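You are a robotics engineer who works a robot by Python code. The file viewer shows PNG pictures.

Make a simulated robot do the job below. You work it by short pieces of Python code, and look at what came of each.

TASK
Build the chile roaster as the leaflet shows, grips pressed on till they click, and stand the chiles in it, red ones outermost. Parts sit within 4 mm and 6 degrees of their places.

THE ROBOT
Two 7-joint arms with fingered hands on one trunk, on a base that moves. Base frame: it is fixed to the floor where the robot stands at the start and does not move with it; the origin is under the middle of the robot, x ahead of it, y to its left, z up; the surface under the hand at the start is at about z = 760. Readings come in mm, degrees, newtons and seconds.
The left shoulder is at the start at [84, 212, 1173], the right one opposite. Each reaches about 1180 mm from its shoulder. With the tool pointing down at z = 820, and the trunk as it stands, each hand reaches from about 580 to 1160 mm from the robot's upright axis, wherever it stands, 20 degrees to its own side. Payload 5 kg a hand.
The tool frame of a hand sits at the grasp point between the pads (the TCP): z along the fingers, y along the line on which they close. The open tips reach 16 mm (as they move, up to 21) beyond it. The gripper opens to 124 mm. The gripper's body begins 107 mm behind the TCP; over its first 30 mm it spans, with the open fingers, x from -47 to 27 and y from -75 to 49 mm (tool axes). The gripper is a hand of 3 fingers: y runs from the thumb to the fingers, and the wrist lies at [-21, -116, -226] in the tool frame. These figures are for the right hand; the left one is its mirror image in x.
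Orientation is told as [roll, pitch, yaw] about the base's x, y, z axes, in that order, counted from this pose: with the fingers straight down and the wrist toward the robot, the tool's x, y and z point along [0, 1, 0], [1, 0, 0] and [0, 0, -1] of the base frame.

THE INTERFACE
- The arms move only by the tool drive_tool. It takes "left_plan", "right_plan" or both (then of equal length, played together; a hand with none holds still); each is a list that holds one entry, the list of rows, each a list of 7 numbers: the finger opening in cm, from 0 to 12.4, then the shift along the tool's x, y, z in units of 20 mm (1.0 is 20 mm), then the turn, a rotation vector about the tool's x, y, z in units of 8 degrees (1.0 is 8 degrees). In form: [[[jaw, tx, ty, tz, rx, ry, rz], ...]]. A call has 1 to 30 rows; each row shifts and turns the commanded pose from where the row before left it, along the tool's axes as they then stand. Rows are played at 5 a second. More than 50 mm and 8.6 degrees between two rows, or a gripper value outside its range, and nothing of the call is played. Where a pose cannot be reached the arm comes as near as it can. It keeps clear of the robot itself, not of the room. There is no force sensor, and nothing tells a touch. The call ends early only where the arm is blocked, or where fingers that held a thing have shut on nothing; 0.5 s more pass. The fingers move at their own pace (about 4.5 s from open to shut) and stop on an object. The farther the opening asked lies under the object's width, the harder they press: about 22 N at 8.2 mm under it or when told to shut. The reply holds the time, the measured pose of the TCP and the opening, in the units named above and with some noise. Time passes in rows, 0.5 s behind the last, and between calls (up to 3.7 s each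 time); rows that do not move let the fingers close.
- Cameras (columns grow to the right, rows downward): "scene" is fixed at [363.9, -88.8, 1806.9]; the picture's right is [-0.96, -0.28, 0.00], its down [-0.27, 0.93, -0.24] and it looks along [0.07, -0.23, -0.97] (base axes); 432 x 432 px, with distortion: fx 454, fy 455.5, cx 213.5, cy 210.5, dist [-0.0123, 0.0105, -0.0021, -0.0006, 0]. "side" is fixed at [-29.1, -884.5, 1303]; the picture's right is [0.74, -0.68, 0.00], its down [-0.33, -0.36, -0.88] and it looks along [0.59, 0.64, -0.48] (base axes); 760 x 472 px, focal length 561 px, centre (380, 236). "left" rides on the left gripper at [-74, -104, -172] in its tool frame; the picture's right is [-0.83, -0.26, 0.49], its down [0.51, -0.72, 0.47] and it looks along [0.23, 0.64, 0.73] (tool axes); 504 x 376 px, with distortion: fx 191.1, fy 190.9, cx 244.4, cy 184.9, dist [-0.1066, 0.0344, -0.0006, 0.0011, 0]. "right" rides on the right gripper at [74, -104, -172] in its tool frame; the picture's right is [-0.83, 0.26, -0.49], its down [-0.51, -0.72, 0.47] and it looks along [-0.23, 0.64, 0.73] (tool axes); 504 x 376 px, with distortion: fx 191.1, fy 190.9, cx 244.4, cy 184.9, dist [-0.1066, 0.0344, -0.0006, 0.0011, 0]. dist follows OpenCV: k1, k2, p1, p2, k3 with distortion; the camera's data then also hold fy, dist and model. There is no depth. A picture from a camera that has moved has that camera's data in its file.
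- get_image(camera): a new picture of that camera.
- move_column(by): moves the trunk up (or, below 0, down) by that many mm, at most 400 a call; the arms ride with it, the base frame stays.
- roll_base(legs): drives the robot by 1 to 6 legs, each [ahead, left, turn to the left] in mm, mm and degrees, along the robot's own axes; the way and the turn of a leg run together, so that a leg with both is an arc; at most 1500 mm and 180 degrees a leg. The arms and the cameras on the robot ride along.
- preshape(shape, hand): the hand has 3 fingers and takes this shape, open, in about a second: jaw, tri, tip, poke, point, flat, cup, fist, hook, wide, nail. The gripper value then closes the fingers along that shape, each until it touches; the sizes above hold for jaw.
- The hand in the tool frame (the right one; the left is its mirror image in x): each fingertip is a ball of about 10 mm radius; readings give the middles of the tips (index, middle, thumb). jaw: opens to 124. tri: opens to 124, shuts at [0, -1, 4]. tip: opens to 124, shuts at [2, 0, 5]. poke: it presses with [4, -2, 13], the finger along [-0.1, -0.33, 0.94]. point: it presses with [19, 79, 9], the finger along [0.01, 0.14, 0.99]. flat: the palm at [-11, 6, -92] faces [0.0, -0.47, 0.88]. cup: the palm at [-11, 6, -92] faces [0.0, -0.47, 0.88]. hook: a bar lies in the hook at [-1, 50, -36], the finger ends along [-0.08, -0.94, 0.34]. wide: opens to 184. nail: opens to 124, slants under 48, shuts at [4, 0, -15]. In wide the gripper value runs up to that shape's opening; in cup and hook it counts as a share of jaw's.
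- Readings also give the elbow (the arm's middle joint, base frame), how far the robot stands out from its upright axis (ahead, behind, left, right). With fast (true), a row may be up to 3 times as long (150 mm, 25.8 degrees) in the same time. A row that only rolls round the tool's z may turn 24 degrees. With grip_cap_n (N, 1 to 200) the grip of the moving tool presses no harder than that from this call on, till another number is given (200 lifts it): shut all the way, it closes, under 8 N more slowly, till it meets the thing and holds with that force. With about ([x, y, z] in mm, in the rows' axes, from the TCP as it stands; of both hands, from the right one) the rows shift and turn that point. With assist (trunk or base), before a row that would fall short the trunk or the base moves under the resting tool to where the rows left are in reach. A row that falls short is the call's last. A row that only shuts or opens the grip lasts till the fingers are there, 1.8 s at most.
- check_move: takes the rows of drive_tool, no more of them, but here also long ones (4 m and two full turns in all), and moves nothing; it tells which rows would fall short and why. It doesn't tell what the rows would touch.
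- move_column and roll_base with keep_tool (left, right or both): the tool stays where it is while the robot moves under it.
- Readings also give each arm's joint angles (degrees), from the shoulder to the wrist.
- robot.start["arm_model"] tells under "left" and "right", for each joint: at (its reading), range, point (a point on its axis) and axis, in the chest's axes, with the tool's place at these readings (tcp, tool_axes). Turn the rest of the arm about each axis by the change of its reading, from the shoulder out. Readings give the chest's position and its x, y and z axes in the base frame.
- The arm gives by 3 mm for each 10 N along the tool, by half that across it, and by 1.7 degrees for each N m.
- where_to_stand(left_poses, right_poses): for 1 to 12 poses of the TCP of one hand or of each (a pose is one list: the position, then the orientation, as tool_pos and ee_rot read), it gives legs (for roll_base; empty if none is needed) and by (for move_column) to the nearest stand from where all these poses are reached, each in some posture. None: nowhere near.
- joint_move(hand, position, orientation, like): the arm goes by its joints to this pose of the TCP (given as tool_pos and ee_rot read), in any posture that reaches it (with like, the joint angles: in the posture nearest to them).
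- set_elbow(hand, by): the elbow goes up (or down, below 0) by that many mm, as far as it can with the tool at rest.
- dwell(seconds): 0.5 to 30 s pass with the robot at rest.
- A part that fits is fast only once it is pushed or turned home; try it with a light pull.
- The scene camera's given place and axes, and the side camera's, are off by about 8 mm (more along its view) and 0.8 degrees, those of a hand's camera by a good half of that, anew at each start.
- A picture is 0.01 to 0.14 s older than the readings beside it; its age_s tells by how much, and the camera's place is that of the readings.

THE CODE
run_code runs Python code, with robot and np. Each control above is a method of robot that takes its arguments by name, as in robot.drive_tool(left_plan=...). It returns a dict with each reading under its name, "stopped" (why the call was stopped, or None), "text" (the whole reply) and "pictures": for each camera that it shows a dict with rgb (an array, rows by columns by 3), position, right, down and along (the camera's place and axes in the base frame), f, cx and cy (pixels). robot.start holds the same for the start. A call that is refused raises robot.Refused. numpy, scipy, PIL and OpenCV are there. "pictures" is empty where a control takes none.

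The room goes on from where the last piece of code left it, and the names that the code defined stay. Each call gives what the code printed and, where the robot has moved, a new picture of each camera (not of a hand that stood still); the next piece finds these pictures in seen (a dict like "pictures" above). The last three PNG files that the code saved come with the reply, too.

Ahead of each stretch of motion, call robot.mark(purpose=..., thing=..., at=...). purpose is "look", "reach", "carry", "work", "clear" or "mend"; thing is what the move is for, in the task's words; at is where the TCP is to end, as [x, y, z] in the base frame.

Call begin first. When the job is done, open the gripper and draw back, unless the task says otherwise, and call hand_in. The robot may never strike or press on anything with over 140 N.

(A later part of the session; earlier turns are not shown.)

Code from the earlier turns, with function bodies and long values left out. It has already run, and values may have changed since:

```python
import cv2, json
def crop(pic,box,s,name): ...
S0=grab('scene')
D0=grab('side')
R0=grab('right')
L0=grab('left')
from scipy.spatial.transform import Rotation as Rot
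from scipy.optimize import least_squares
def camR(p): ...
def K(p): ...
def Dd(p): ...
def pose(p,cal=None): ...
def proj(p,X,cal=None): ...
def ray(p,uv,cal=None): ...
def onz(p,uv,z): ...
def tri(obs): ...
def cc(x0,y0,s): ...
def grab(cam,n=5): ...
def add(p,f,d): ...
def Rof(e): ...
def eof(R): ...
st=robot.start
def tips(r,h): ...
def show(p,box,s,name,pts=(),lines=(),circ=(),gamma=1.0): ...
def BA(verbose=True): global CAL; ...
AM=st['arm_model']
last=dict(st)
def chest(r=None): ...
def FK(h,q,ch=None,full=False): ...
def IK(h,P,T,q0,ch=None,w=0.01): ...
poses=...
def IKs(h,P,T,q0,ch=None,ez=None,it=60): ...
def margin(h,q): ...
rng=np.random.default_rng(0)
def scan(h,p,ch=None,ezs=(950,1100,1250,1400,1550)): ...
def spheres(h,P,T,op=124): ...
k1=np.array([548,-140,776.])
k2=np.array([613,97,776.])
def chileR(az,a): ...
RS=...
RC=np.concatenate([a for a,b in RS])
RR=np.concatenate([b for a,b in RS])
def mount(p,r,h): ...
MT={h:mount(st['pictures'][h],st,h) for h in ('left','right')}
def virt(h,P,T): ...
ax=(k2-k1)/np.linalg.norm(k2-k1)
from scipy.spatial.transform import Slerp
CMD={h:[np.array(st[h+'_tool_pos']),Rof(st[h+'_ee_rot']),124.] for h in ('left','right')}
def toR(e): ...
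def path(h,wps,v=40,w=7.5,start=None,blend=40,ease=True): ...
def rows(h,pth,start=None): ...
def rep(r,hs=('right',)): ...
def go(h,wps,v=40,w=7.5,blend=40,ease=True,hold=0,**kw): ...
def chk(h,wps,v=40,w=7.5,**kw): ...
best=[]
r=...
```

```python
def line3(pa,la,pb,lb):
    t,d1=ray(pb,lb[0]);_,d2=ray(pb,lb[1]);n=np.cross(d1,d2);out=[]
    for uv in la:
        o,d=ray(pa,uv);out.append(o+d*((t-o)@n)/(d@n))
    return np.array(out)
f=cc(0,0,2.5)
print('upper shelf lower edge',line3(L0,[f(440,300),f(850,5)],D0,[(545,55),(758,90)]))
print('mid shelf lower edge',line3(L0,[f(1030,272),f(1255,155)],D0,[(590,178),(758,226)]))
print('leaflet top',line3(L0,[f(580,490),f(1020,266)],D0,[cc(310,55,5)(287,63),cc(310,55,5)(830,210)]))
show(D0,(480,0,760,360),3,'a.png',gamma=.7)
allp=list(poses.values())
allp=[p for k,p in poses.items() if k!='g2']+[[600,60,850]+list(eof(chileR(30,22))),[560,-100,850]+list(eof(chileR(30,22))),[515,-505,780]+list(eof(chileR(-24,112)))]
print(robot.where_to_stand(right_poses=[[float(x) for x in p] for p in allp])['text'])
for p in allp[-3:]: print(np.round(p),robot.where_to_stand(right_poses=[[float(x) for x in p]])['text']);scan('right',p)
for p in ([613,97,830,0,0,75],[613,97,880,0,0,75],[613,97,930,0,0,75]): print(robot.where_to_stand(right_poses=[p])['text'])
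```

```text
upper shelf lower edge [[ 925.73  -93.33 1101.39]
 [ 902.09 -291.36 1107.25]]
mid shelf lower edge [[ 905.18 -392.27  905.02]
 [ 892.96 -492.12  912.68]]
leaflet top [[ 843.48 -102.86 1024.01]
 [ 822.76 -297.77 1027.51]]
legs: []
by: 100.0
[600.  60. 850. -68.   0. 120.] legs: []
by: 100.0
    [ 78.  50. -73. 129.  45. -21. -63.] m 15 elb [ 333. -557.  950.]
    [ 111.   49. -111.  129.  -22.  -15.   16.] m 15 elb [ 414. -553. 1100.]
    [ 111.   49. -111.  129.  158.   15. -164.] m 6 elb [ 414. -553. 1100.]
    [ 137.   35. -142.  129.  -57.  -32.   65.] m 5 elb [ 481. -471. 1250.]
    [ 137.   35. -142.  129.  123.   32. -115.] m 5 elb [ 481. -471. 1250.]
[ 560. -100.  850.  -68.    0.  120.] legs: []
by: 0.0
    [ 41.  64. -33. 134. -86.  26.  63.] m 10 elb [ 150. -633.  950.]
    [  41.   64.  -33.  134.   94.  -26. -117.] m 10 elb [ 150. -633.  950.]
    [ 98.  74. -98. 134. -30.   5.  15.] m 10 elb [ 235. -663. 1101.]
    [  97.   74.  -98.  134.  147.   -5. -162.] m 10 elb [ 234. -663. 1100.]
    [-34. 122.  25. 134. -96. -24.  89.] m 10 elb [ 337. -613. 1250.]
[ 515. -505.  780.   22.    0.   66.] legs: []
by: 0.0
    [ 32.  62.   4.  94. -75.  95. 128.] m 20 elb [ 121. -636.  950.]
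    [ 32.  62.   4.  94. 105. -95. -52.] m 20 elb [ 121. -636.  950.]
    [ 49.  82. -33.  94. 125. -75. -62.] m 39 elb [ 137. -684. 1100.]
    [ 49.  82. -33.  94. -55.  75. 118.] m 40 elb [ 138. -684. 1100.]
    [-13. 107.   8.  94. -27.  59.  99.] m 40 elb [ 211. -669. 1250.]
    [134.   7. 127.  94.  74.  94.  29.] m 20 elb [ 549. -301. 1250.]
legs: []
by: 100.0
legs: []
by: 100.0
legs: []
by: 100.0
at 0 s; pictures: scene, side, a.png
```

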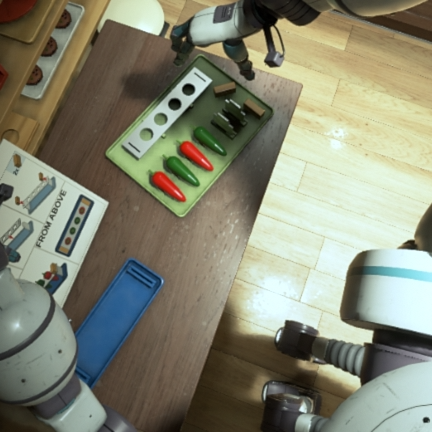

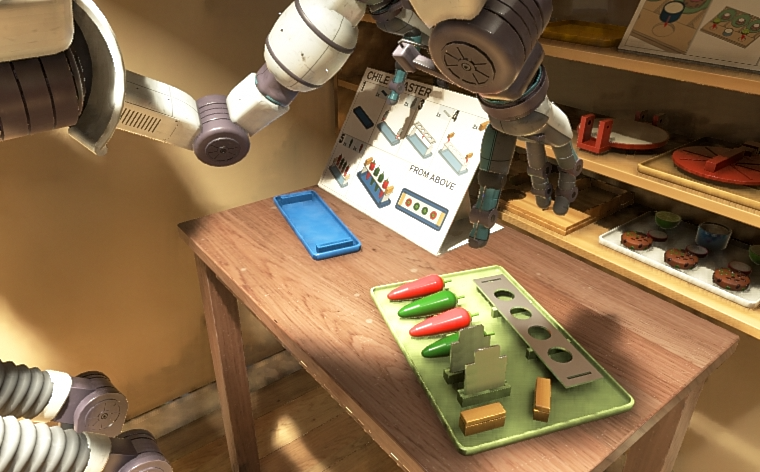

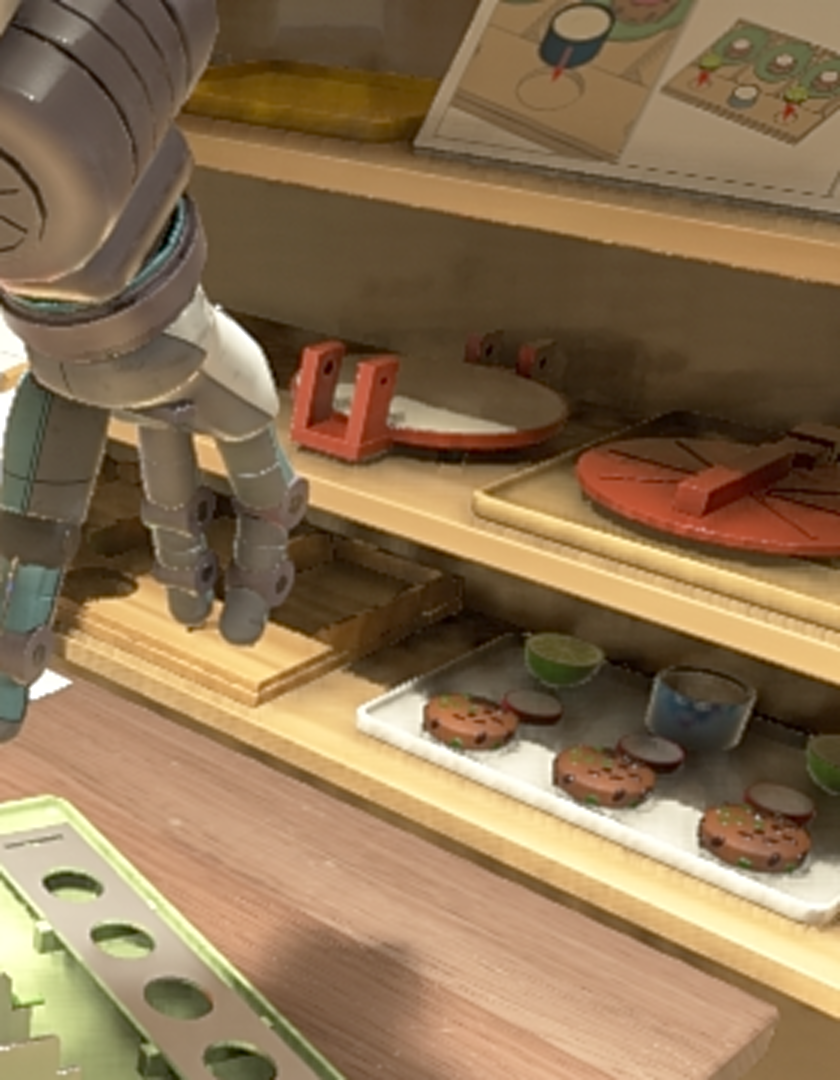

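```python
robot.mark(purpose='clear',thing='leaflet',at=[809,-102,1126])
r=robot.move_column(by=110)
def sync(r,hs=('left','right')):
    for h in hs: CMD[h]=[np.array(r[h+'_tool_pos']),Rof(r[h+'_ee_rot']),CMD[h][2]]
sync(r);rep(r,('left','right'));print(r['text'])
```

```text
t 1.9 stopped: None chest [42.2, -1.8, 1294.1]
left [809.4, -102.2, 1123.9] [-0.2, 0.3, 0.0] open 123.4 q [76.3, -9.3, -26.1, 90.2, -0.5, -109.2, 27.6] elb [456.5, 119.3, 1032.9] tips [[-9.2, 71.7, 4.1], [16.1, 70.4, 5.0], [0.3, -71.8, 1.7]] | err [0. 0. 0.]
right [497.7, -561.2, 1113.5] [0.1, 0.1, 0.0] open 123.8 q [20.6, 146.7, -40.5, 124.3, 38.1, 8.0, 91.8] elb [102.3, -496.8, 1673.6] tips [[9.0, 70.8, 4.2], [-15.5, 71.6, 4.9], [0.0, -71.6, 2.1]] | err [0. 0. 0.]
time_s: 1.9
left_tool_pos: [809.4, -102.2, 1123.9]
left_ee_rot: [-0.2, 0.3, 0.0]
left_opening: 123.4
left_shape: jaw
left_fingertips: [[-9.2, 71.7, 4.1], [16.1, 70.4, 5.0], [0.3, -71.8, 1.7]]
left_joint angles: [76.3, -9.3, -26.1, 90.2, -0.5, -109.2, 27.6]
left_elbow: [456.5, 119.3, 1032.9]
right_tool_pos: [497.7, -561.2, 1113.5]
right_ee_rot: [0.1, 0.1, 0.0]
right_opening: 123.8
right_shape: jaw
right_fingertips: [[9.0, 70.8, 4.2], [-15.5, 71.6, 4.9], [0.0, -71.6, 2.1]]
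right_joint angles: [20.6, 146.7, -40.5, 124.3, 38.1, 8.0, 91.8]
right_elbow: [102.3, -496.8, 1673.6]
trunk travel left (down, up): [-477.0, 87.0]
robot x, y, heading: [-1.9, 0.1, 0.1]
stands out: [905.0, 260.0, 287.0, 647.0]
chest position: [42.2, -1.8, 1294.1]
chest axes: [[0.922, 0.0002, -0.3873], [0.0, 1.0, 0.0005], [0.3873, -0.0005, 0.922]]
at 2 s; pictures: scene, right, left, side
```

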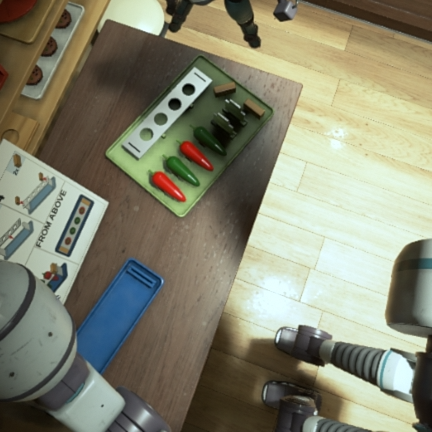

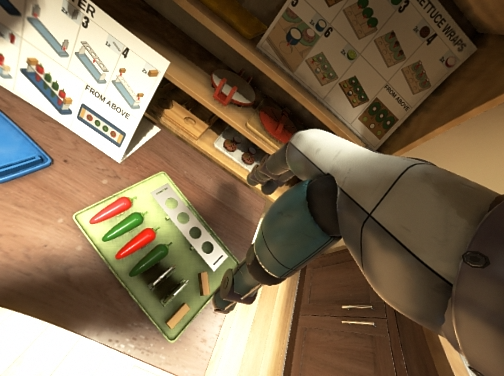

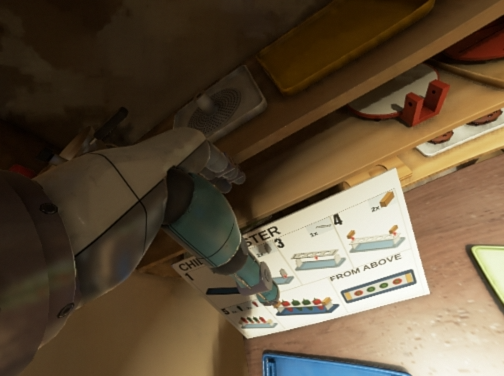

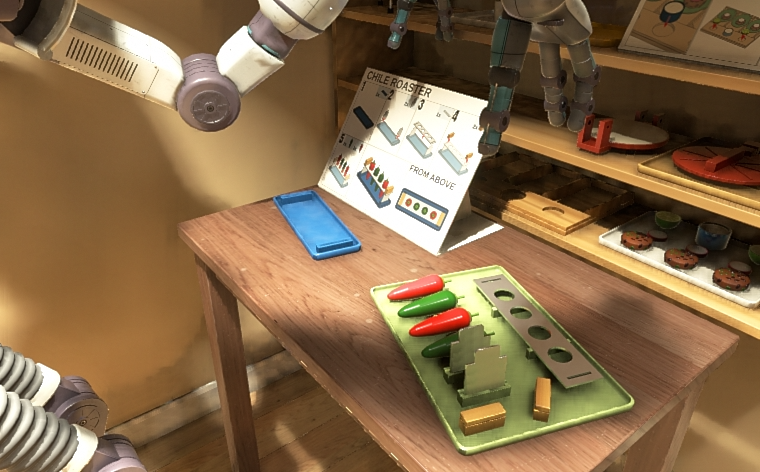

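```python
R1=grab('right');L1=grab('left');D1=grab('side');S1=grab('scene');r1=dict(last)
best=[]
for i in range(60000):
    P=rng.uniform([460,120,800],[660,300,980]);e=rng.uniform([-30,-70,-60],[45,-10,0]);T=Rof(e)
    c,r=spheres('left',P,T)
    if (c[:,2]-r).min()<790 or (c[:,1]+r+.11*c[:,0]).max()>400: continue
    cl=(np.linalg.norm(c[:,None]-RC[None],axis=2)-r[:,None]-RR[None]).min()
    if cl<38: continue
    p=virt('left',P,T);uv=proj(p,[k1,k2,k1+[0,0,75],k2+[0,0,75],k1+ax,k2+ax])
    if uv[:,0].min()<305 or uv[:,0].max()>475 or uv[:,1].min()<35 or uv[:,1].max()>340: continue
    best.append((min(np.linalg.norm(uv[4]-uv[0]),np.linalg.norm(uv[5]-uv[1])),P,e,cl,p['position'],uv[:4].ravel()))
best.sort(key=lambda b:-b[0])
for b in best[:14]:
    print(round(b[0],2),b[1].round(),b[2].round(),round(b[3]),b[4].round(),b[5].round());q,e,pts=IKs('left',b[1],Rof(b[2]),[10,3,0,130,0,-25,0]);print('     ',q.round(),round(e,1),pts[3].round())
show(R1,(0,0,180,200),6,'a.png')
show(D1,(310,55,510,265),5,'b.png',gamma=2.0)
show(L1,(160,150,504,376),4,'c.png',gamma=1.0)
```

```text
0.65 [517. 193. 892.] [ 32. -60. -50.] 41 [307. 207. 856.] [456. 135. 342. 247. 412. 107. 307. 212.]
      [ -9.  32.  -4. 129.  11.  10.  -2.] 0.1 [-124.  462.  922.]
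0.65 [516. 206. 924.] [ 38. -53. -51.] 43 [304. 208. 895.] [474. 110. 365. 238. 422.  86. 326. 207.]
      [-10.  30.  -1. 136.   8.  -2.  -5.] 0.2 [-135.  451.  921.]
0.63 [505. 197. 900.] [ 28. -60. -46.] 47 [294. 208. 869.] [458. 145. 343. 250. 416. 116. 310. 215.]
      [-11.  32.  -3. 131.  12.   8.  -2.] 0.1 [-139.  461.  930.]
0.61 [505. 198. 897.] [ 26. -46. -33.] 41 [294. 166. 907.] [469.  92. 340. 216. 424.  60. 307. 187.]
      [-10.  19.  -2. 140.   3. -18.  -5.] 0.0 [-157.  368.  889.]
0.6 [492. 201. 887.] [ 11. -57. -25.] 61 [279. 185. 883.] [475. 149. 334. 239. 437. 112. 308. 204.]
      [-14.  23.  -0. 134.  12.   0.   0.] 0.0 [-175.  398.  914.]
0.6 [488. 219. 920.] [ 44. -47. -50.] 46 [276. 206. 893.] [452.  77. 362. 210. 402.  60. 323. 187.]
      [-15.  25.   1. 139.   1.  -6.  -9.] 0.1 [-178.  417.  925.]
0.59 [498. 197. 906.] [ 16. -54. -32.] 49 [284. 191. 907.] [462. 147. 337. 243. 426. 113. 308. 209.]
      [-12.  27.  -0. 137.  13.  -6.  -0.] 0.0 [-156.  428.  918.]
0.59 [487. 235. 869.] [ 27. -50. -34.] 74 [276. 206. 866.] [464.  75. 342. 195. 420.  47. 310. 166.]
      [-16.  22.   2. 135.   5.  -4.  -4.] 0.1 [-188.  391.  918.]
0.59 [470. 204. 925.] [ 32. -59. -45.] 53 [260. 198. 888.] [472. 146. 357. 252. 426. 119. 324. 221.]
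      [-18.  26.   1. 137.   8.   7.  -4.] 0.1 [-192.  420.  937.]
0.58 [461. 201. 887.] [ 34. -64. -48.] 68 [253. 195. 837.] [454. 146. 342. 247. 412. 120. 311. 215.]
      [-18.  24.  -1. 130.   6.  19.  -3.] 0.0 [-199.  405.  933.]
0.57 [471. 218. 930.] [ 39. -52. -48.] 55 [260. 208. 902.] [459. 110. 363. 227. 413.  88. 327. 202.]
      [-18.  27.   3. 140.   5.  -1.  -6.] 0.2 [-193.  425.  941.]
0.57 [512. 240. 969.] [ 40. -34. -48.] 47 [299. 227. 981.] [448.  55. 374. 189. 405.  36. 337. 171.]
      [ -7.  37.   4. 144.   9. -33.  -7.] 43.8 [-96. 499. 937.]
0.57 [467. 202. 920.] [  7. -64. -27.] 62 [255. 204. 896.] [469. 196. 338. 271. 434. 160. 314. 235.]
      [-18.  29.   1. 135.  17.  11.   3.] 0.2 [-184.  445.  947.]
0.57 [491. 205. 943.] [ 19. -50. -33.] 53 [278. 196. 951.] [470. 148. 351. 246. 434. 115. 322. 215.]
      [-13.  28.   3. 143.  13. -15.  -1.] 0.1 [-154.  438.  923.]
at 2 s; pictures: a.png, b.png, c.png
```

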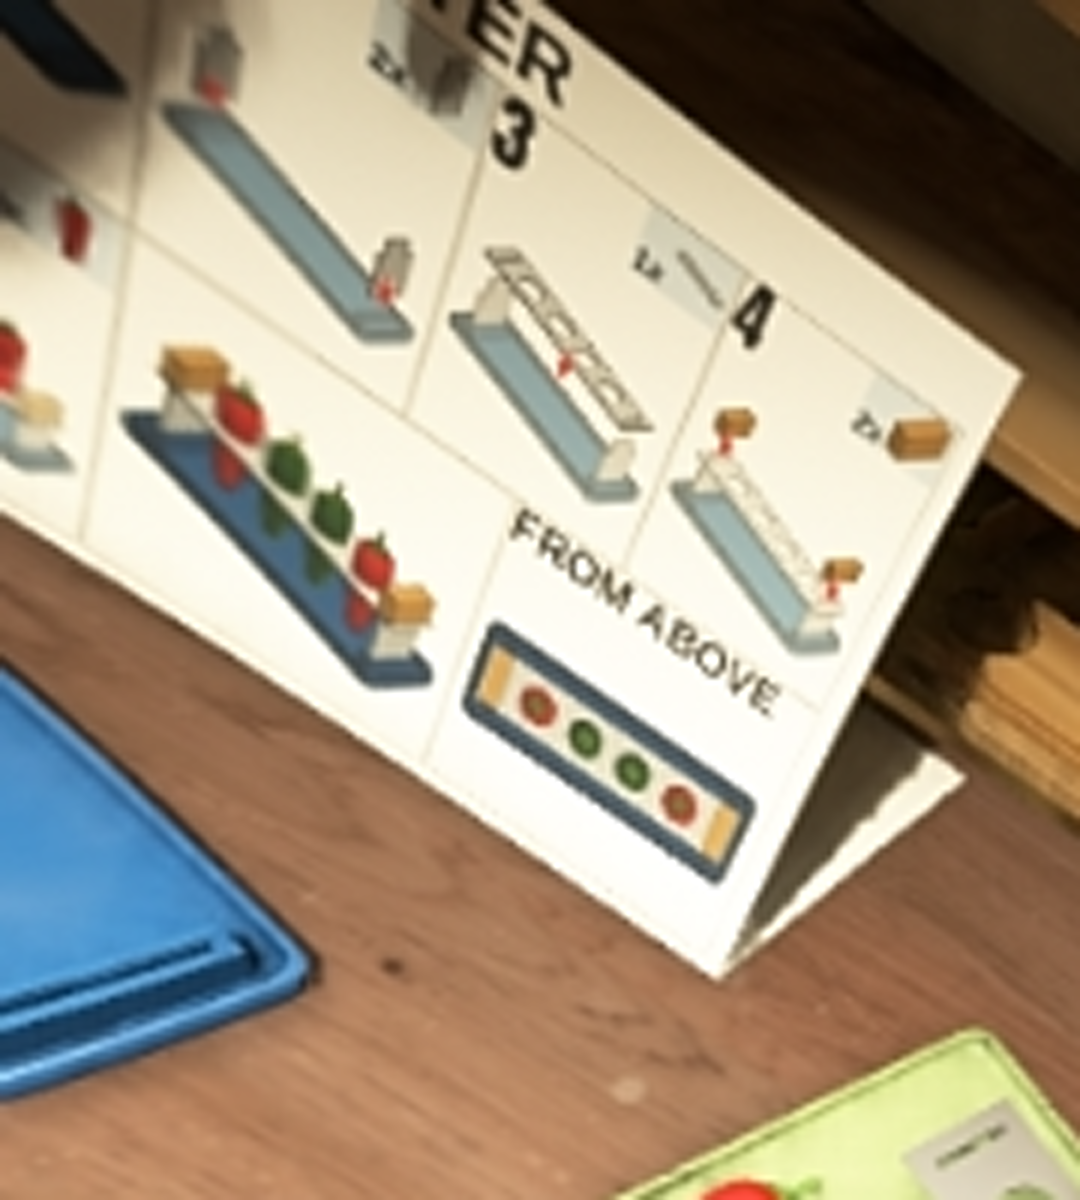

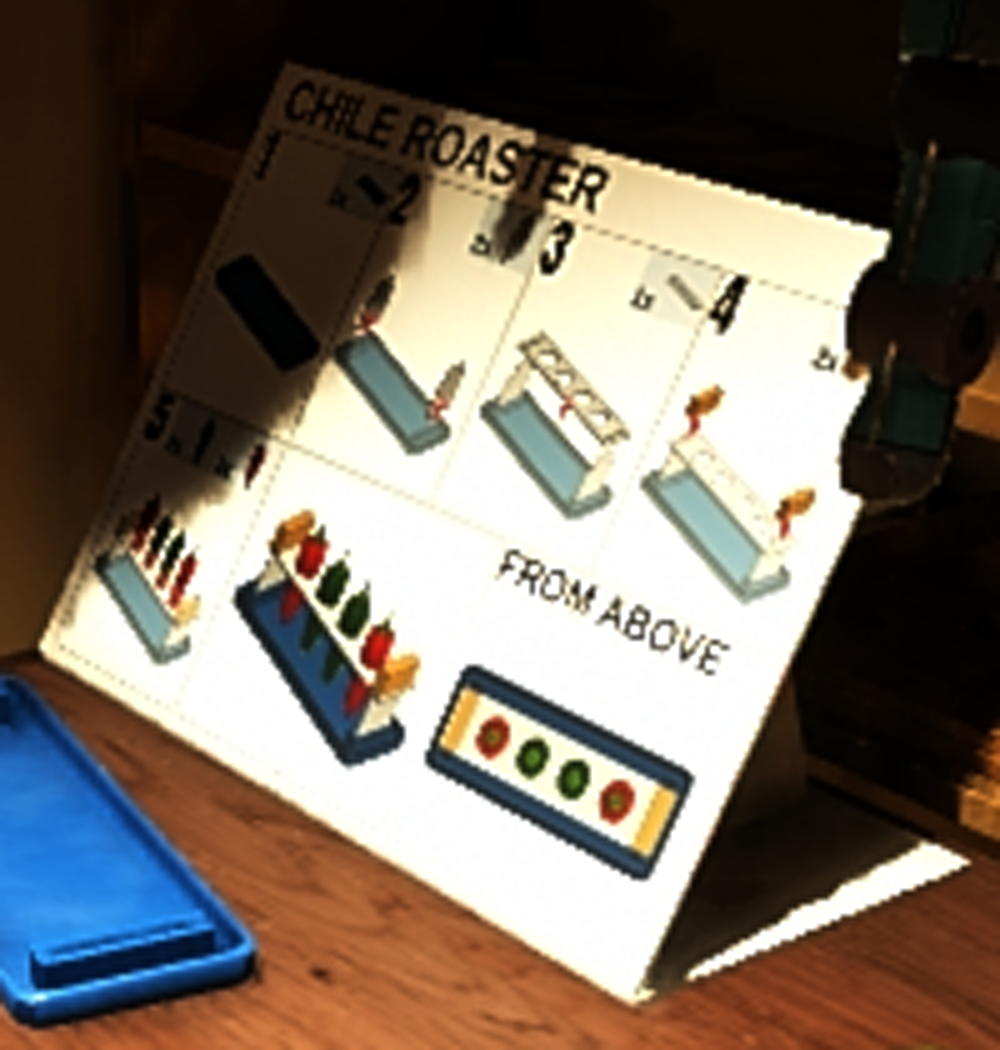

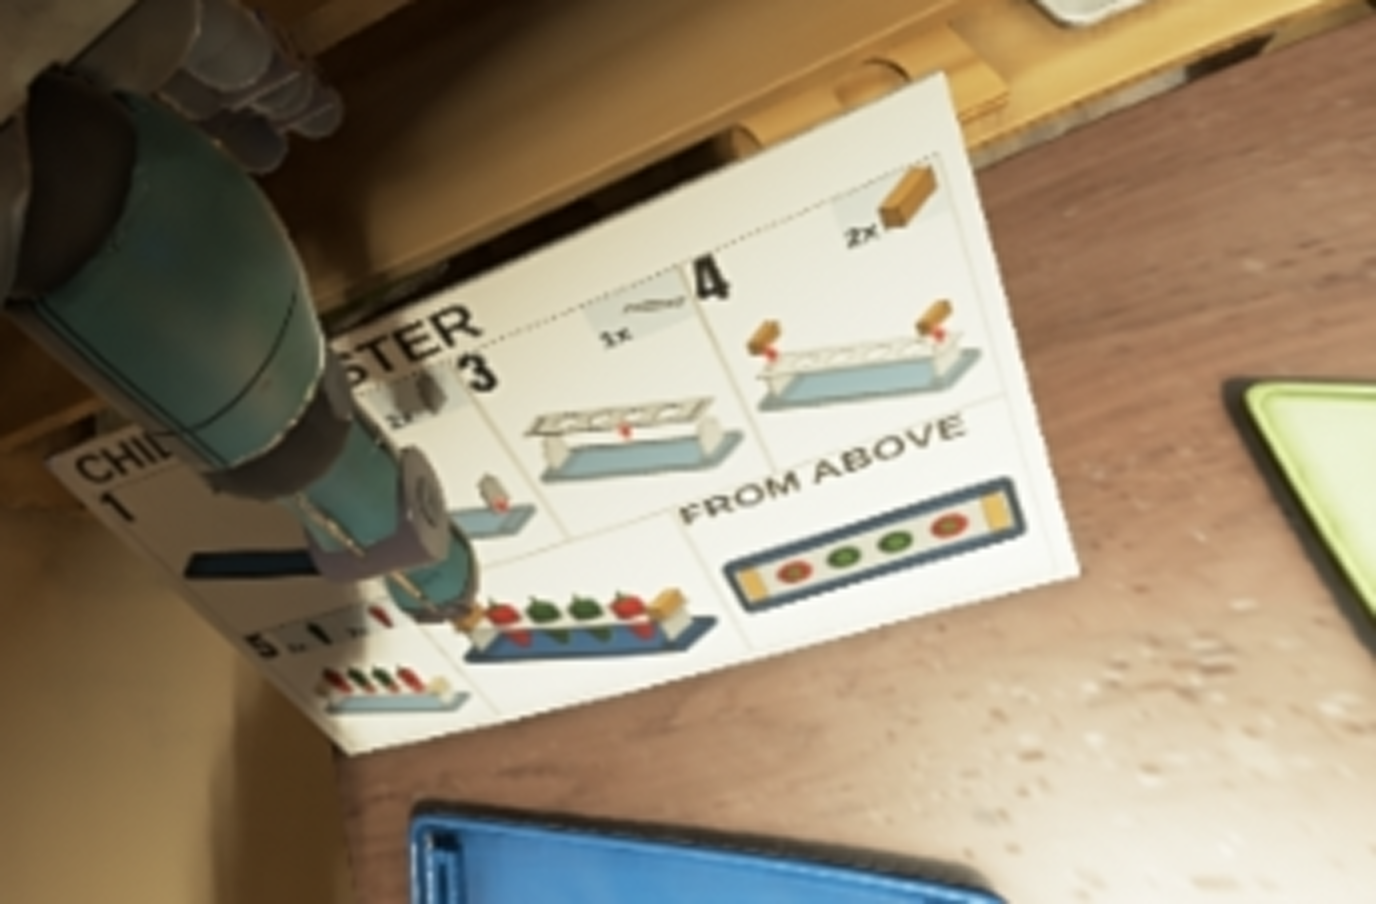

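```python
def IKq(h,P,T,q0,j,val):
    rg=np.array(AM[h]['range'])
    def res(q):
        p,R=FK(h,q); return np.concatenate([p-P,300*cv2.Rodrigues(R@T.T)[0].ravel(),[5*(q[j]-val)]])
    s=least_squares(res,q0,bounds=(rg[:,0],rg[:,1]));return s.x,np.linalg.norm(s.fun)
PL=np.array([512,205,880.]);EL=[24,-50,-33];T=Rof(EL)
c,rr=spheres('left',PL,T);print((np.linalg.norm(c[:,None]-RC[None],axis=2)-rr[:,None]-RR[None]).min(1),c)
p=virt('left',PL,T);print(p['position'],proj(p,[k1,k2,k1+[0,0,75],k2+[0,0,75]]))
for v in (8,11,14):
    q,e=IKq('left',PL,T,[0,12,-5,135,-15,-15,0],1,v);print(q,e,FK('left',q,full=True)[2][3])
qL,e=IKq('left',PL,T,[0,12,-5,135,-15,-15,0],1,13)
q0=np.array(last['left_joint angles'])
for u in np.linspace(0,1,11):
    P,R,pts,_=FK('left',q0+(qL-q0)*u,full=True);c,rr=spheres('left',P,R)
    print(round(u,1),P.round(),'fing',c[0].round(),'thumb',c[2].round(),'elb',pts[3].round())
```

```text
[ 38.23  46.28 133.01  54.   139.26  68.6  133.36 106.07 165.54 217.65 197.96] [[551.92 171.21 930.45]
 [558.64 194.57 936.4 ]
 [474.8  230.13 823.67]
 [516.98 183.21 964.97]
 [438.75 230.75 854.03]
 [453.9  199.68 970.67]
 [410.77 227.69 909.39]
 [390.4  226.96 949.5 ]
 [333.71 256.36 937.57]
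 [271.72 274.31 929.34]
 [286.06 178.5  880.68]]
[299.84 180.57 881.46] [[473.27  93.72]
 [338.94 215.24]
 [426.96  61.34]
 [305.34 182.97]]
[-10.15   8.     5.86 134.95  55.2  -17.76 -58.9 ] 2.604892696897332e-13 [-166.65  280.39  869.92]
[-10.43  11.     4.36 134.95  49.58 -15.2  -51.96] 2.4116620165382783e-13 [-166.28  304.14  874.44]
[-10.62  14.     2.86 134.95  41.61 -12.9  -42.68] 4.1382633578908315e-13 [-164.68  327.65  879.64]
0.0 [ 810. -103. 1125.] fing [ 882. -112. 1120.] thumb [ 738. -103. 1123.] elb [ 457.  117. 1033.]
0.1 [ 809.  -91. 1058.] fing [ 879. -111. 1058.] thumb [ 738.  -81. 1053.] elb [418. 137. 974.]
0.2 [798. -76. 999.] fing [ 865. -103. 1004.] thumb [730. -57. 988.] elb [368. 157. 922.]
0.3 [780. -55. 948.] fing [844. -87. 961.] thumb [714. -31. 931.] elb [311. 178. 879.]
0.4 [755. -28. 907.] fing [816. -63. 928.] thumb [693.  -3. 882.] elb [248. 198. 845.]
0.5 [725.   4. 876.] fing [781. -31. 904.] thumb [666.  30. 843.] elb [179. 219. 822.]
0.6 [688.  41. 855.] fing [741.   6. 890.] thumb [634.  66. 816.] elb [108. 239. 810.]
0.7 [648.  81. 845.] fing [697.  46. 886.] thumb [598. 105. 800.] elb [ 36. 259. 810.]
0.8 [604. 123. 847.] fing [650.  89. 892.] thumb [559. 147. 796.] elb [-35. 280. 822.]
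0.9 [558. 164. 858.] fing [601. 131. 907.] thumb [517. 189. 804.] elb [-103.  300.  844.]
1.0 [512. 205. 880.] fing [552. 171. 930.] thumb [475. 230. 824.] elb [-165.  320.  878.]
at 2 s; pictures: none, as the robot has not moved
```

```python
def sim(h,wps,v=40,w=7.5,q=None,start=None,every=2):
    q=np.array(last[h+'_joint angles']) if q is None else q
    pth=path(h,wps,v,w,start)
    for i,(p,t,o) in enumerate(pth):
        q,e,pts=IKs(h,p,t,q)
        if i%every==0 or i==len(pth)-1: print(i,p.round(),q.round(),'e',round(e,1),'elb',pts[3].round())
    return q
wl=[([640,120,1110],[10,-28,-14],None)]
q0=sim('left',wl);chk('left',wl)
for u in np.linspace(0,1,11):
    P,R,pts,_=FK('left',q0+(qL-q0)*u,full=True);c,rr=spheres('left',P,R)
    print(round(u,1),P.round(),'fing',c[0].round(),'thumb',c[2].round(),'elb',pts[3].round())
sim('left',wl+[(PL,EL,None)]);r=chk('left',wl+[(PL,EL,None)])
```

```text
0 [ 797.  -86. 1123.] [  74.   -7.  -27.   95.   -1. -109.   27.] e 0.0 elb [ 450.  132. 1017.]
2 [ 749.  -23. 1119.] [  67.    0.  -27.  112.   -0. -109.   23.] e 0.0 elb [417. 194. 966.]
4 [ 700.   41. 1115.] [  60.    8.  -26.  126.    1. -105.   19.] e 0.0 elb [372. 261. 925.]
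6 [ 652.  104. 1111.] [ 51.  17. -21. 138.   4. -97.  16.] e 0.0 elb [307. 334. 894.]
7 [ 640.  120. 1110.] [ 48.  19. -19. 141.   5. -95.  16.] e 0.0 elb [286. 353. 888.]
8 rows: every row is in reach
left fingertips at the last pose, as now bent (base frame): [[701.0, 98.0, 1140.0], [705.0, 122.0, 1143.0], [579.0, 137.0, 1076.0]]
0.0 [ 640.  120. 1110.] fing [ 702.   96. 1139.] thumb [ 579.  135. 1074.] elb [286. 353. 888.]
0.1 [ 638.  109. 1078.] fing [ 697.   77. 1107.] thumb [ 580.  131. 1042.] elb [245. 350. 866.]
0.2 [ 633.   99. 1048.] fing [ 687.   62. 1078.] thumb [ 578.  128. 1010.] elb [202. 346. 849.]
0.3 [ 625.   93. 1020.] fing [ 675.   53. 1053.] thumb [574. 126. 980.] elb [157. 343. 836.]
0.4 [615.  92. 995.] fing [ 661.   49. 1031.] thumb [567. 126. 953.] elb [111. 340. 827.]
0.5 [603.  95. 973.] fing [ 646.   51. 1012.] thumb [559. 130. 927.] elb [ 64. 336. 824.]
0.6 [589. 104. 952.] fing [630.  61. 994.] thumb [548. 138. 903.] elb [ 16. 333. 825.]
0.7 [574. 119. 933.] fing [613.  78. 978.] thumb [535. 151. 882.] elb [-31. 330. 831.]
0.8 [557. 141. 915.] fing [595. 102. 962.] thumb [519. 171. 861.] elb [-77. 326. 842.]
0.9 [536. 170. 897.] fing [575. 133. 947.] thumb [499. 197. 842.] elb [-122.  323.  858.]
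1.0 [512. 205. 880.] fing [552. 171. 930.] thumb [475. 230. 824.] elb [-165.  320.  878.]
0 [ 797.  -86. 1123.] [  74.   -7.  -27.   95.   -1. -109.   27.] e 0.0 elb [ 450.  132. 1018.]
2 [ 749.  -23. 1119.] [  67.    0.  -27.  112.   -0. -109.   23.] e 0.0 elb [418. 194. 966.]
4 [ 701.   40. 1115.] [  60.    8.  -26.  126.    1. -105.   19.] e 0.0 elb [373. 260. 926.]
6 [ 653.  101. 1109.] [ 51.  16. -22. 138.   4. -97.  16.] e 0.0 elb [307. 332. 893.]
8 [ 613.  138. 1062.] [ 35.  24. -18. 144.   3. -80.  16.] e 4.9 elb [188. 395. 863.]
10 [576. 162. 996.] [ 16.  29. -14. 144.  -3. -55.  18.] e 15.1 elb [ 43. 438. 865.]
12 [540. 187. 930.] [ -2.  30.  -8. 141. -12. -29.  20.] e 0.1 elb [-80. 442. 891.]
14 [512. 205. 880.] [-11.  25.  -3. 135. -17. -10.  21.] e 0.0 elb [-147.  414.  905.]
15 rows: left hand would fall short: row 9, 10, 11, 12, 13, 14, 15 (row 9: joint 4 at its end (1 is at the shoulder); short by 10.0 mm and 1.0 degrees; another posture of the arm reaches the last pose; with assist the robot looks for a place from which the rows are in reach)
left fingertips at the last pose, as now bent (base frame): [[552.0, 174.0, 931.0], [558.0, 197.0, 937.0], [475.0, 233.0, 825.0]]
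at 2 s; pictures: scene, side
```

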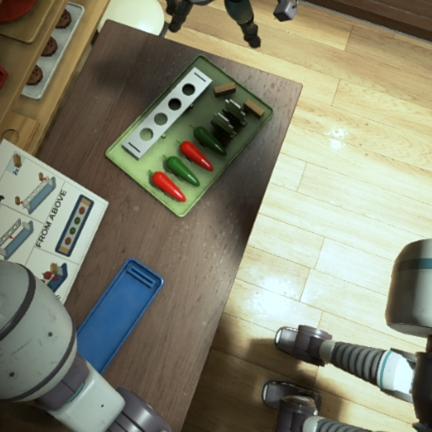

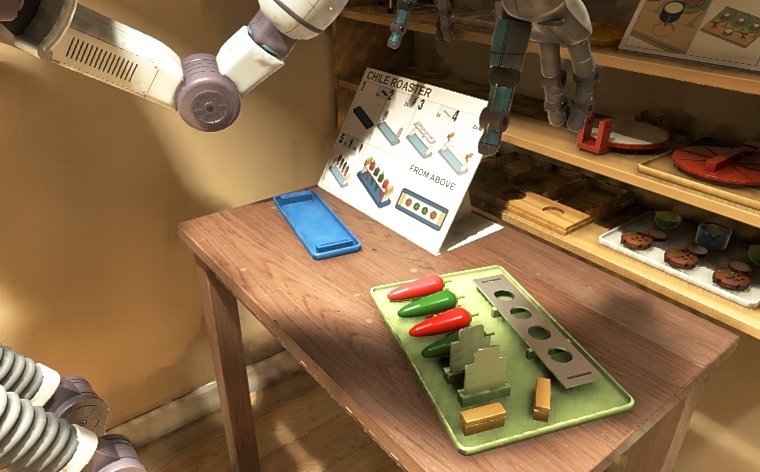

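```python
wl=[([680,10,1125],[6,-18,-9],None)]
robot.mark(purpose='clear',thing='chile roaster base',at=[float(x) for x in PL])
r=go('left',wl)
L2=grab('left');D2=grab('side');S2=grab('scene');r2=dict(last)
def leaf(c,rr):
    n=np.array([-264,264*.1,146.]);n/=np.linalg.norm(n);return ((c-[697,-100,760])@n-rr)
q0=np.array(last['left_joint angles']);qL,e=IKq('left',PL,Rof(EL),[0,12,-5,135,-15,-15,0],1,13)
for u in np.linspace(0,1,11):
    P,R,pts,_=FK('left',q0+(qL-q0)*u,full=True);c,rr=spheres('left',P,R)
    print(round(u,1),P.round(),'leaf',leaf(c,rr).min().round(),'thumb',c[2].round(),'elb',pts[3].round())
```

```text
t 3.7 stopped: stopped in row 6 (left hand): the arm was blocked; the commanded pose is now the measured one chest [40.5, -1.4, 1294.9]
left [694.4, -5.8, 1126.4] [5.4, -16.6, -8.1] open 123.6 q [72.0, 16.7, -41.2, 123.5, 11.6, -107.0, 38.7] elb [427.9, 327.4, 1004.5] tips [[-9.2, 71.7, 4.1], [15.0, 72.4, 4.8], [0.3, -71.8, 1.7]] | err [ 14.4 -15.8   1.4]
time_s: 3.7
left_tool_pos: [694.4, -5.8, 1126.4]
left_ee_rot: [5.4, -16.6, -8.1]
left_opening: 123.6
left_shape: jaw
left_fingertips: [[-9.2, 71.7, 4.1], [15.0, 72.4, 4.8], [0.3, -71.8, 1.7]]
left_joint angles: [72.0, 16.7, -41.2, 123.5, 11.6, -107.0, 38.7]
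left_elbow: [427.9, 327.4, 1004.5]
right_tool_pos: [495.9, -562.9, 1114.5]
right_ee_rot: [0.1, 0.0, 0.0]
right_opening: 123.8
right_shape: jaw
right_fingertips: [[9.0, 70.8, 4.2], [-15.5, 71.6, 4.9], [0.0, -71.6, 2.1]]
right_joint angles: [20.7, 146.7, -40.5, 124.3, 38.1, 8.0, 91.8]
right_elbow: [98.4, -494.9, 1674.8]
left joints allow a turn about the tool's z of: [240.0, -10.0]
trunk travel left (down, up): [-477.0, 87.0]
robot x, y, heading: [-1.9, 0.1, 0.1]
stands out: [783.0, 260.0, 411.0, 648.0]
chest position: [40.5, -1.4, 1294.9]
chest axes: [[0.9223, 0.0004, -0.3864], [0.0001, 1.0, 0.0012], [0.3864, -0.0011, 0.9223]]
stopped in row 6 (left hand): the arm was blocked; the commanded pose is now the measured one
0.0 [ 694.   -6. 1127.] leaf 122.0 thumb [ 626.    4. 1105.] elb [ 429.  326. 1005.]
0.1 [ 685.  -20. 1084.] leaf 107.0 thumb [ 620.    1. 1062.] elb [386. 325. 956.]
0.2 [ 673.  -28. 1047.] leaf 100.0 thumb [ 612.    1. 1022.] elb [336. 324. 913.]
0.3 [ 660.  -30. 1015.] leaf 100.0 thumb [603.   4. 986.] elb [281. 323. 878.]
0.4 [646. -24. 987.] leaf 105.0 thumb [594.  12. 953.] elb [221. 323. 850.]
0.5 [631.  -9. 964.] leaf 114.0 thumb [583.  26. 923.] elb [158. 322. 832.]
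0.6 [615.  16. 942.] leaf 125.0 thumb [571.  49. 896.] elb [ 93. 322. 822.]
0.7 [597.  50. 923.] leaf 140.0 thumb [555.  80. 873.] elb [ 26. 321. 822.]
0.8 [574.  94. 906.] leaf 160.0 thumb [535. 121. 852.] elb [-40. 321. 831.]
0.9 [547. 146. 891.] leaf 186.0 thumb [509. 172. 835.] elb [-104.  321.  850.]
1.0 [512. 205. 880.] leaf 219.0 thumb [475. 230. 824.] elb [-165.  320.  878.]
at 4 s; pictures: scene, left, side
```

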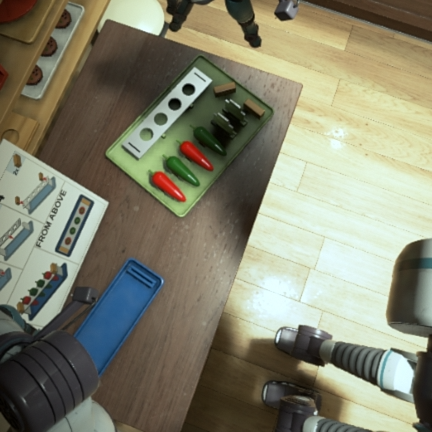

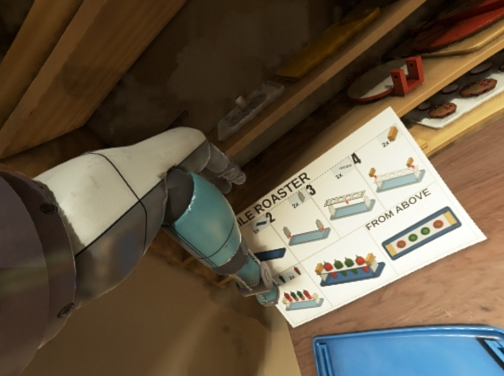

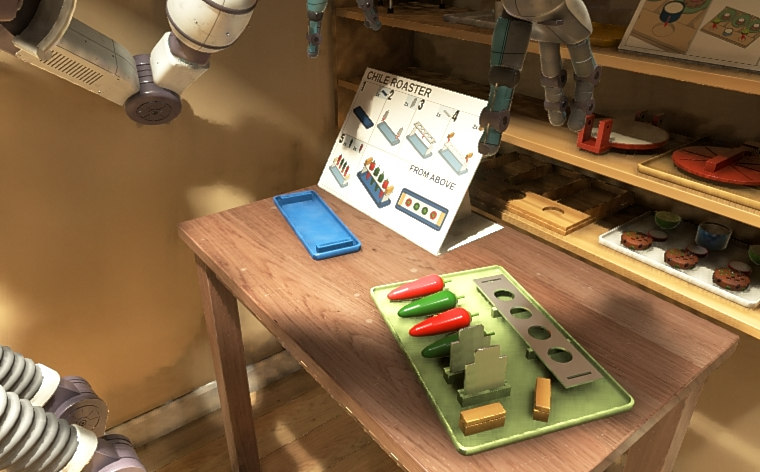

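```python
sync(last,('left',))
robot.mark(purpose='mend',thing='left elbow off the wall',at=[float(x) for x in last['left_tool_pos']])
r=robot.set_elbow(hand='left',by=-45);rep(r,('left','right'));print(r['stands out'])
q0=np.array(last['left_joint angles']);qL,e=IKq('left',PL,Rof(EL),[0,12,-5,135,-15,-15,0],1,12)
for u in np.linspace(0,1,11):
    P,R,pts,_=FK('left',q0+(qL-q0)*u,full=True);c,rr=spheres('left',P,R)
    print(round(u,1),P.round(),'leaf',leaf(c,rr).min().round(),'thumb',c[2].round(),'elb',pts[3].round())
print(qL)
```

```text
t 4.8 stopped: None chest [40.5, 1.1, 1294.3]
left [695.3, -4.2, 1127.5] [5.3, -16.5, -8.1] open 123.6 q [65.5, 8.0, -32.9, 123.4, 2.7, -108.6, 26.6] elb [402.1, 259.1, 956.2] tips [[-9.2, 71.7, 4.1], [15.0, 72.4, 4.8], [0.3, -71.8, 1.7]] | err [0.9 1.6 1.1]
right [497.4, -559.4, 1116.1] [0.0, 0.0, 0.0] open 123.8 q [20.7, 146.7, -40.5, 124.4, 38.1, 8.0, 91.8] elb [98.4, -494.9, 1674.8] tips [[9.0, 70.8, 4.2], [-15.5, 71.6, 4.9], [0.0, -71.6, 2.1]] | err [-0.3  1.8  2.6]
[783.0, 260.0, 345.0, 646.0]
0.0 [ 694.   -3. 1127.] leaf 122.0 thumb [ 626.    6. 1105.] elb [404. 260. 957.]
0.1 [ 691.   -8. 1082.] leaf 102.0 thumb [ 626.   11. 1059.] elb [359. 265. 915.]
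0.2 [ 683.  -10. 1042.] leaf 92.0 thumb [ 621.   17. 1016.] elb [308. 271. 880.]
0.3 [ 671.   -7. 1006.] leaf 89.0 thumb [614.  25. 976.] elb [253. 276. 852.]
0.4 [656.   2. 976.] leaf 93.0 thumb [604.  36. 941.] elb [194. 281. 831.]
0.5 [639.  17. 950.] leaf 102.0 thumb [591.  52. 910.] elb [134. 287. 818.]
0.6 [620.  40. 929.] leaf 116.0 thumb [575.  73. 883.] elb [ 72. 292. 814.]
0.7 [599.  71. 911.] leaf 134.0 thumb [556. 102. 861.] elb [ 10. 298. 817.]
0.8 [574. 109. 897.] leaf 158.0 thumb [534. 137. 844.] elb [-51. 303. 828.]
0.9 [545. 154. 887.] leaf 186.0 thumb [507. 181. 831.] elb [-110.  309.  848.]
1.0 [512. 205. 880.] leaf 219.0 thumb [475. 230. 824.] elb [-166.  314.  875.]
[-10.22  12.     3.44 134.89  45.68 -14.4  -47.9 ]
at 5 s; pictures: scene, side
```

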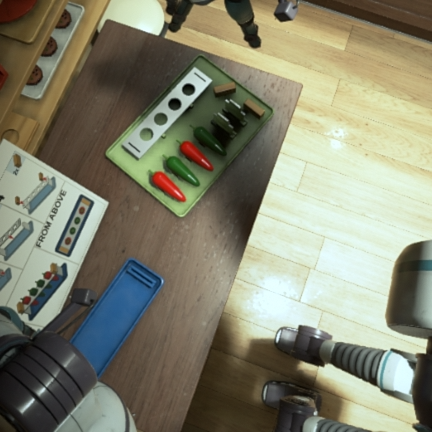

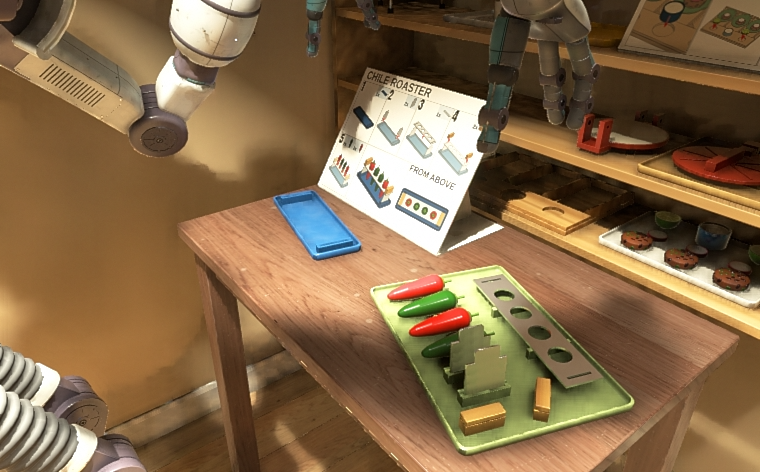

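```python
qL,e=IKq('left',PL,Rof(EL),[0,12,-5,135,-15,-15,0],1,9)
robot.mark(purpose='clear',thing='chile roaster base',at=[float(x) for x in PL])
r=robot.joint_move(hand='left',position=[float(x) for x in PL],orientation=[float(x) for x in EL],like=[float(x) for x in qL])
CMD['left'][:2]=[PL,Rof(EL)]
rep(r,('left','right'));print(r['stands out'])
```

```text
t 8.3 stopped: stopped (left hand): the arm was blocked; the commanded pose is now the measured one chest [42.6, -1.6, 1294.0]
left [610.8, 90.9, 884.9] [24.9, -28.1, -53.7] open 123.7 q [18.2, 19.5, -11.6, 129.8, 30.9, -50.8, -32.7] elb [60.0, 365.0, 832.6] tips [[-9.2, 71.7, 4.1], [15.0, 72.4, 4.8], [0.3, -71.8, 1.7]] | err [  98.8 -114.1    4.9]
right [498.6, -561.6, 1114.3] [0.1, 0.0, 0.0] open 123.8 q [20.7, 146.7, -40.5, 124.3, 38.1, 8.0, 91.8] elb [98.4, -494.9, 1674.8] tips [[9.0, 70.8, 4.2], [-15.5, 71.6, 4.9], [0.0, -71.6, 2.1]] | err [ 0.9 -0.4  0.8]
[677.0, 260.0, 443.0, 648.0]
at 8 s; pictures: scene, left, side
```

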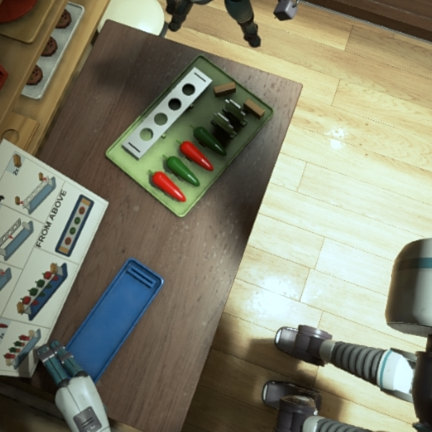

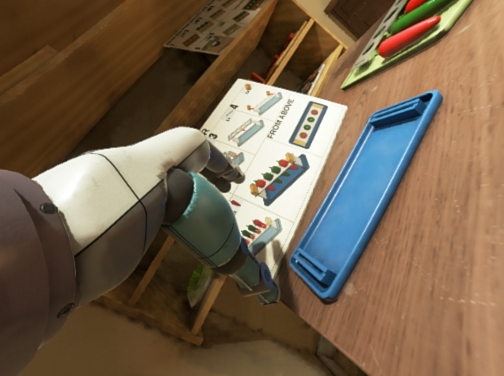

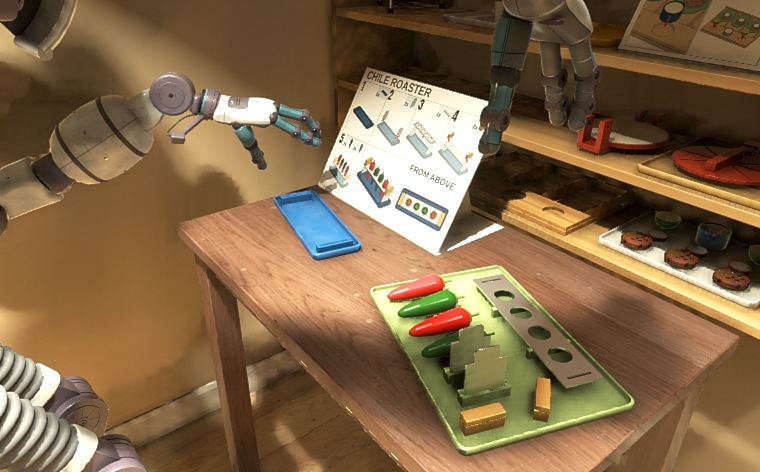

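```python
sync(last)
L3=grab('left');S3=grab('scene');D3=grab('side');r3=dict(last)
def moved(dx,dy,th):
    Rz=Rot.from_euler('z',th,degrees=True).as_matrix();c=np.array([-1.9,.1,0])
    return (lambda X:Rz@(np.array(X)-c)+c+[dx,dy,0]),Rz
for leg in [(-30,-52,17),(-30,-70,18),(-40,-80,19),(-20,-80,20),(-50,-60,16)]:
    f,Rz=moved(*leg);P=f(CMD['left'][0]);T=Rz@CMD['left'][1]
    c,rr=spheres('left',P,T);cl=(np.linalg.norm(c[:,None]-RC[None],axis=2)-rr[:,None]-RR[None]).min()
    p=virt('left',P,T);print(leg,P,'cl',round(cl),'cam',p['position'],proj(p,[k1,k2,k1+[0,0,75],k2+[0,0,75]]).ravel().round(),'elb',f(last['left_elbow']),'right',f(CMD['right'][0]))
f,Rz=moved(-30,-70,19);cp,cR=chest();ch=(f(cp),Rz@cR)
for k in ['p1','k1','k2','rack','rack2','g1','g2','g2b']:
    print(k);scan('right',poses[k],ch,(950,1100,1250,1400))
show(L3,(275,80,455,315),5,'a.png')
```

```text
(-30, -52, 17) [527.48 214.07 884.9 ] cl 15 cam [323.78 193.76 945.76] [414.  58. 320. 183. 382.  25. 286. 159.] elb [-79.39 315.15 832.6 ] right [ 610.96 -442.72 1114.3 ]
(-30, -70, 18) [522.75 205.79 884.9 ] cl 15 cam [319.44 181.93 945.76] [412.  61. 317. 186. 380.  28. 284. 162.] elb [-85.79 296.27 832.6 ] right [ 617.68 -449.45 1114.3 ]
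(-40, -80, 19) [507.86 205.43 884.9 ] cl 28 cam [304.99 178.03 945.76] [406.  64. 314. 185. 375.  32. 281. 162.] elb [-102.17  285.27  832.6 ] right [ 614.2  -448.05 1114.3 ]
(-20, -80, 20) [522.79 214.98 884.9 ] cl 19 cam [320.43 184.04 945.76] [425.  51. 322. 181. 392.  15. 288. 156.] elb [-88.54 284.16 832.6 ] right [ 640.53 -436.54 1114.3 ]
(-50, -60, 16) [512.04 196.27 884.9 ] cl 21 cam [308.01 179.52 945.76] [395.  74. 309. 192. 364.  44. 276. 169.] elb [-92.98 307.93 832.6 ] right [ 584.04 -461.88 1114.3 ]
p1
    [-10.  33.  55. 109.  83. -95. -70.] m 20 elb [   4. -581.  950.]
    [-10.  33.  55. 109. -97.  95. 110.] m 20 elb [   5. -581.  950.]
    [ 146.  133. -128.  109.  100.  -71.  -71.] m 14 elb [ -18. -678. 1100.]
    [-34.  47.  52. 109. -80.  71. 109.] m 32 elb [ -18. -678. 1100.]
    [-34.  47.  52. 109. 100. -71. -71.] m 32 elb [ -18. -678. 1100.]
    [-63.  59.  58. 109. 119. -49. -79.] m 3 elb [  28. -725. 1250.]
    [-63.  59.  58. 109. -61.  49. 101.] m 3 elb [  28. -725. 1250.]
    [ 117.  121. -122.  109.  119.  -49.  -79.] m 25 elb [  28. -725. 1250.]
k1
    [ 22.  46.  -8. 123.  65. -74. -27.] m 21 elb [ 238. -563.  950.]
    [  22.   46.   -8.  123. -115.   74.  153.] m 19 elb [ 238. -563.  950.]
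    [ 38.  68. -36. 123.  71. -51. -17.] m 21 elb [ 315. -636. 1100.]
    [  38.   68.  -36.  123. -109.   51.  163.] m 9 elb [ 315. -636. 1100.]
    [ 105.   74. -114.  123.   73.  -29.   -6.] m 21 elb [ 393. -627. 1250.]
    [ 131.  -18.  145.  123.  -64.  -76. -167.] m 2 elb [ 480.   15. 1400.]
    [131. -18. 145. 123. 116.  76.  13.] m 2 elb [ 480.   14. 1400.]
k2
    [ 55.  33. -42. 108.  53. -70. -10.] m 36 elb [ 404. -402.  950.]
    [  55.   33.  -42.  108. -127.   70.  170.] m 2 elb [ 404. -402.  950.]
    [ 81.  45. -78. 108.  62. -49.   6.] m 36 elb [ 494. -447. 1100.]
    [ 110.   43. -115.  108.   64.  -29.   21.] m 32 elb [ 547. -414. 1250.]
    [ 110.   43. -115.  108. -116.   29. -159.] m 13 elb [ 547. -414. 1250.]
rack
    [ -5.  38.  30. 116.  23. -71.  40.] m 28 elb [  63. -592.  950.]
    [  -5.   38.   30.  116. -157.   71. -140.] m 7 elb [  63. -592.  950.]
    [-22.  60.  26. 116.  27. -60.  65.] m 28 elb [ 103. -693. 1100.]
    [ 91.  -8. 110. 116. -23. -71. -81.] m 15 elb [ 504.  -78. 1100.]
    [-59.  79.  45. 116.  25. -49.  91.] m 7 elb [ 191. -720. 1250.]
    [ 121.  101. -135.  116.   25.  -49.   91.] m 12 elb [ 191. -720. 1250.]
    [ 132.   24.  143.  116.  -23.  -47. -140.] m 4 elb [ 558. -319. 1400.]
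    [ -8. 111. -29. 116.  11. -39. 134.] m 28 elb [ 345. -646. 1400.]
rack2
    [  52.   38.  -52.  125.    9. -108.   85.] m 7 elb [ 385. -437.  950.]
    [  81.   46.  -87.  125. -154.  100.  -70.] m 10 elb [ 490. -453. 1100.]
    [  81.   46.  -87.  125.   26. -100.  110.] m 15 elb [ 490. -454. 1100.]
    [ 110.   41. -120.  125.   38.  -88.  129.] m 19 elb [ 551. -401. 1250.]
    [ 110.   41. -120.  125. -142.   88.  -51.] m 19 elb [ 551. -401. 1250.]
g1
    [-14.  29.  57. 105. -97.  94. 102.] m 21 elb [ -32. -569.  950.]
    [-14.  29.  57. 105.  83. -94. -78.] m 21 elb [ -32. -568.  950.]
    [-37.  43.  51. 105. 101. -69. -79.] m 29 elb [ -49. -668. 1100.]
    [-37.  43.  51. 105. -79.  69. 101.] m 29 elb [ -49. -669. 1100.]
    [ 143.  137. -129.  105.  101.  -69.  -79.] m 10 elb [ -49. -668. 1100.]
    [-64.  57.  53. 105. -57.  47.  91.] m 2 elb [  11. -722. 1250.]
    [-64.  57.  53. 105. 123. -47. -89.] m 2 elb [  11. -722. 1250.]
    [ 116.  123. -127.  105.  123.  -47.  -89.] m 20 elb [  11. -722. 1250.]
    [ 54. 111. -95. 105.   1.  31.  46.] m 36 elb [ 179. -710. 1400.]
g2
    [-14.  62.  31.  85. -81. 100.  58.] m 15 elb [ 140. -691. 1100.]
    [ -15.   62.   31.   85.   99. -100. -122.] m 15 elb [ 140. -691. 1100.]
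    [  89.   18.  107.   85.  -88. -111.  146.] m 4 elb [ 537. -293. 1100.]
    [ 124.  100. -134.   85.  124.  -78. -131.] m 13 elb [ 202. -718. 1250.]
    [111.  28. 125.  85.  68.  88. -30.] m 22 elb [ 564. -355. 1250.]
    [-56.  80.  46.  85. -56.  78.  49.] m 10 elb [ 202. -718. 1250.]
    [ 124.  100. -134.   85.  -56.   78.   49.] m 13 elb [ 202. -718. 1250.]
    [ -56.   80.   46.   85.  124.  -78. -131.] m 10 elb [ 202. -718. 1250.]
    [-31. 121. -32.  85.   9.  59.   6.] m 26 elb [ 427. -581. 1399.]
g2b
    [-14.  30.  41. 121.  12. -83.  63.] m 23 elb [ -27. -571.  950.]
    [-34.  49.  37. 121.  21. -76.  88.] m 23 elb [   0. -683. 1100.]
    [ 92.  -1. 116. 121. -25. -59. -63.] m 22 elb [ 523. -132. 1100.]
    [-63.  67.  47. 121.  25. -66. 112.] m 3 elb [  89. -730. 1250.]
    [111.  12. 129. 121. -21. -49. -91.] m 18 elb [ 574. -219. 1250.]
    [ 117.  113. -133.  121. -155.   66.  -68.] m 9 elb [  89. -730. 1250.]
    [ 24. 108. -63. 121.  23. -53. 146.] m 23 elb [ 263. -687. 1400.]
    [  23.  108.  -63.  121. -157.   53.  -34.] m 7 elb [ 263. -687. 1400.]
at 8 s; pictures: a.png
```

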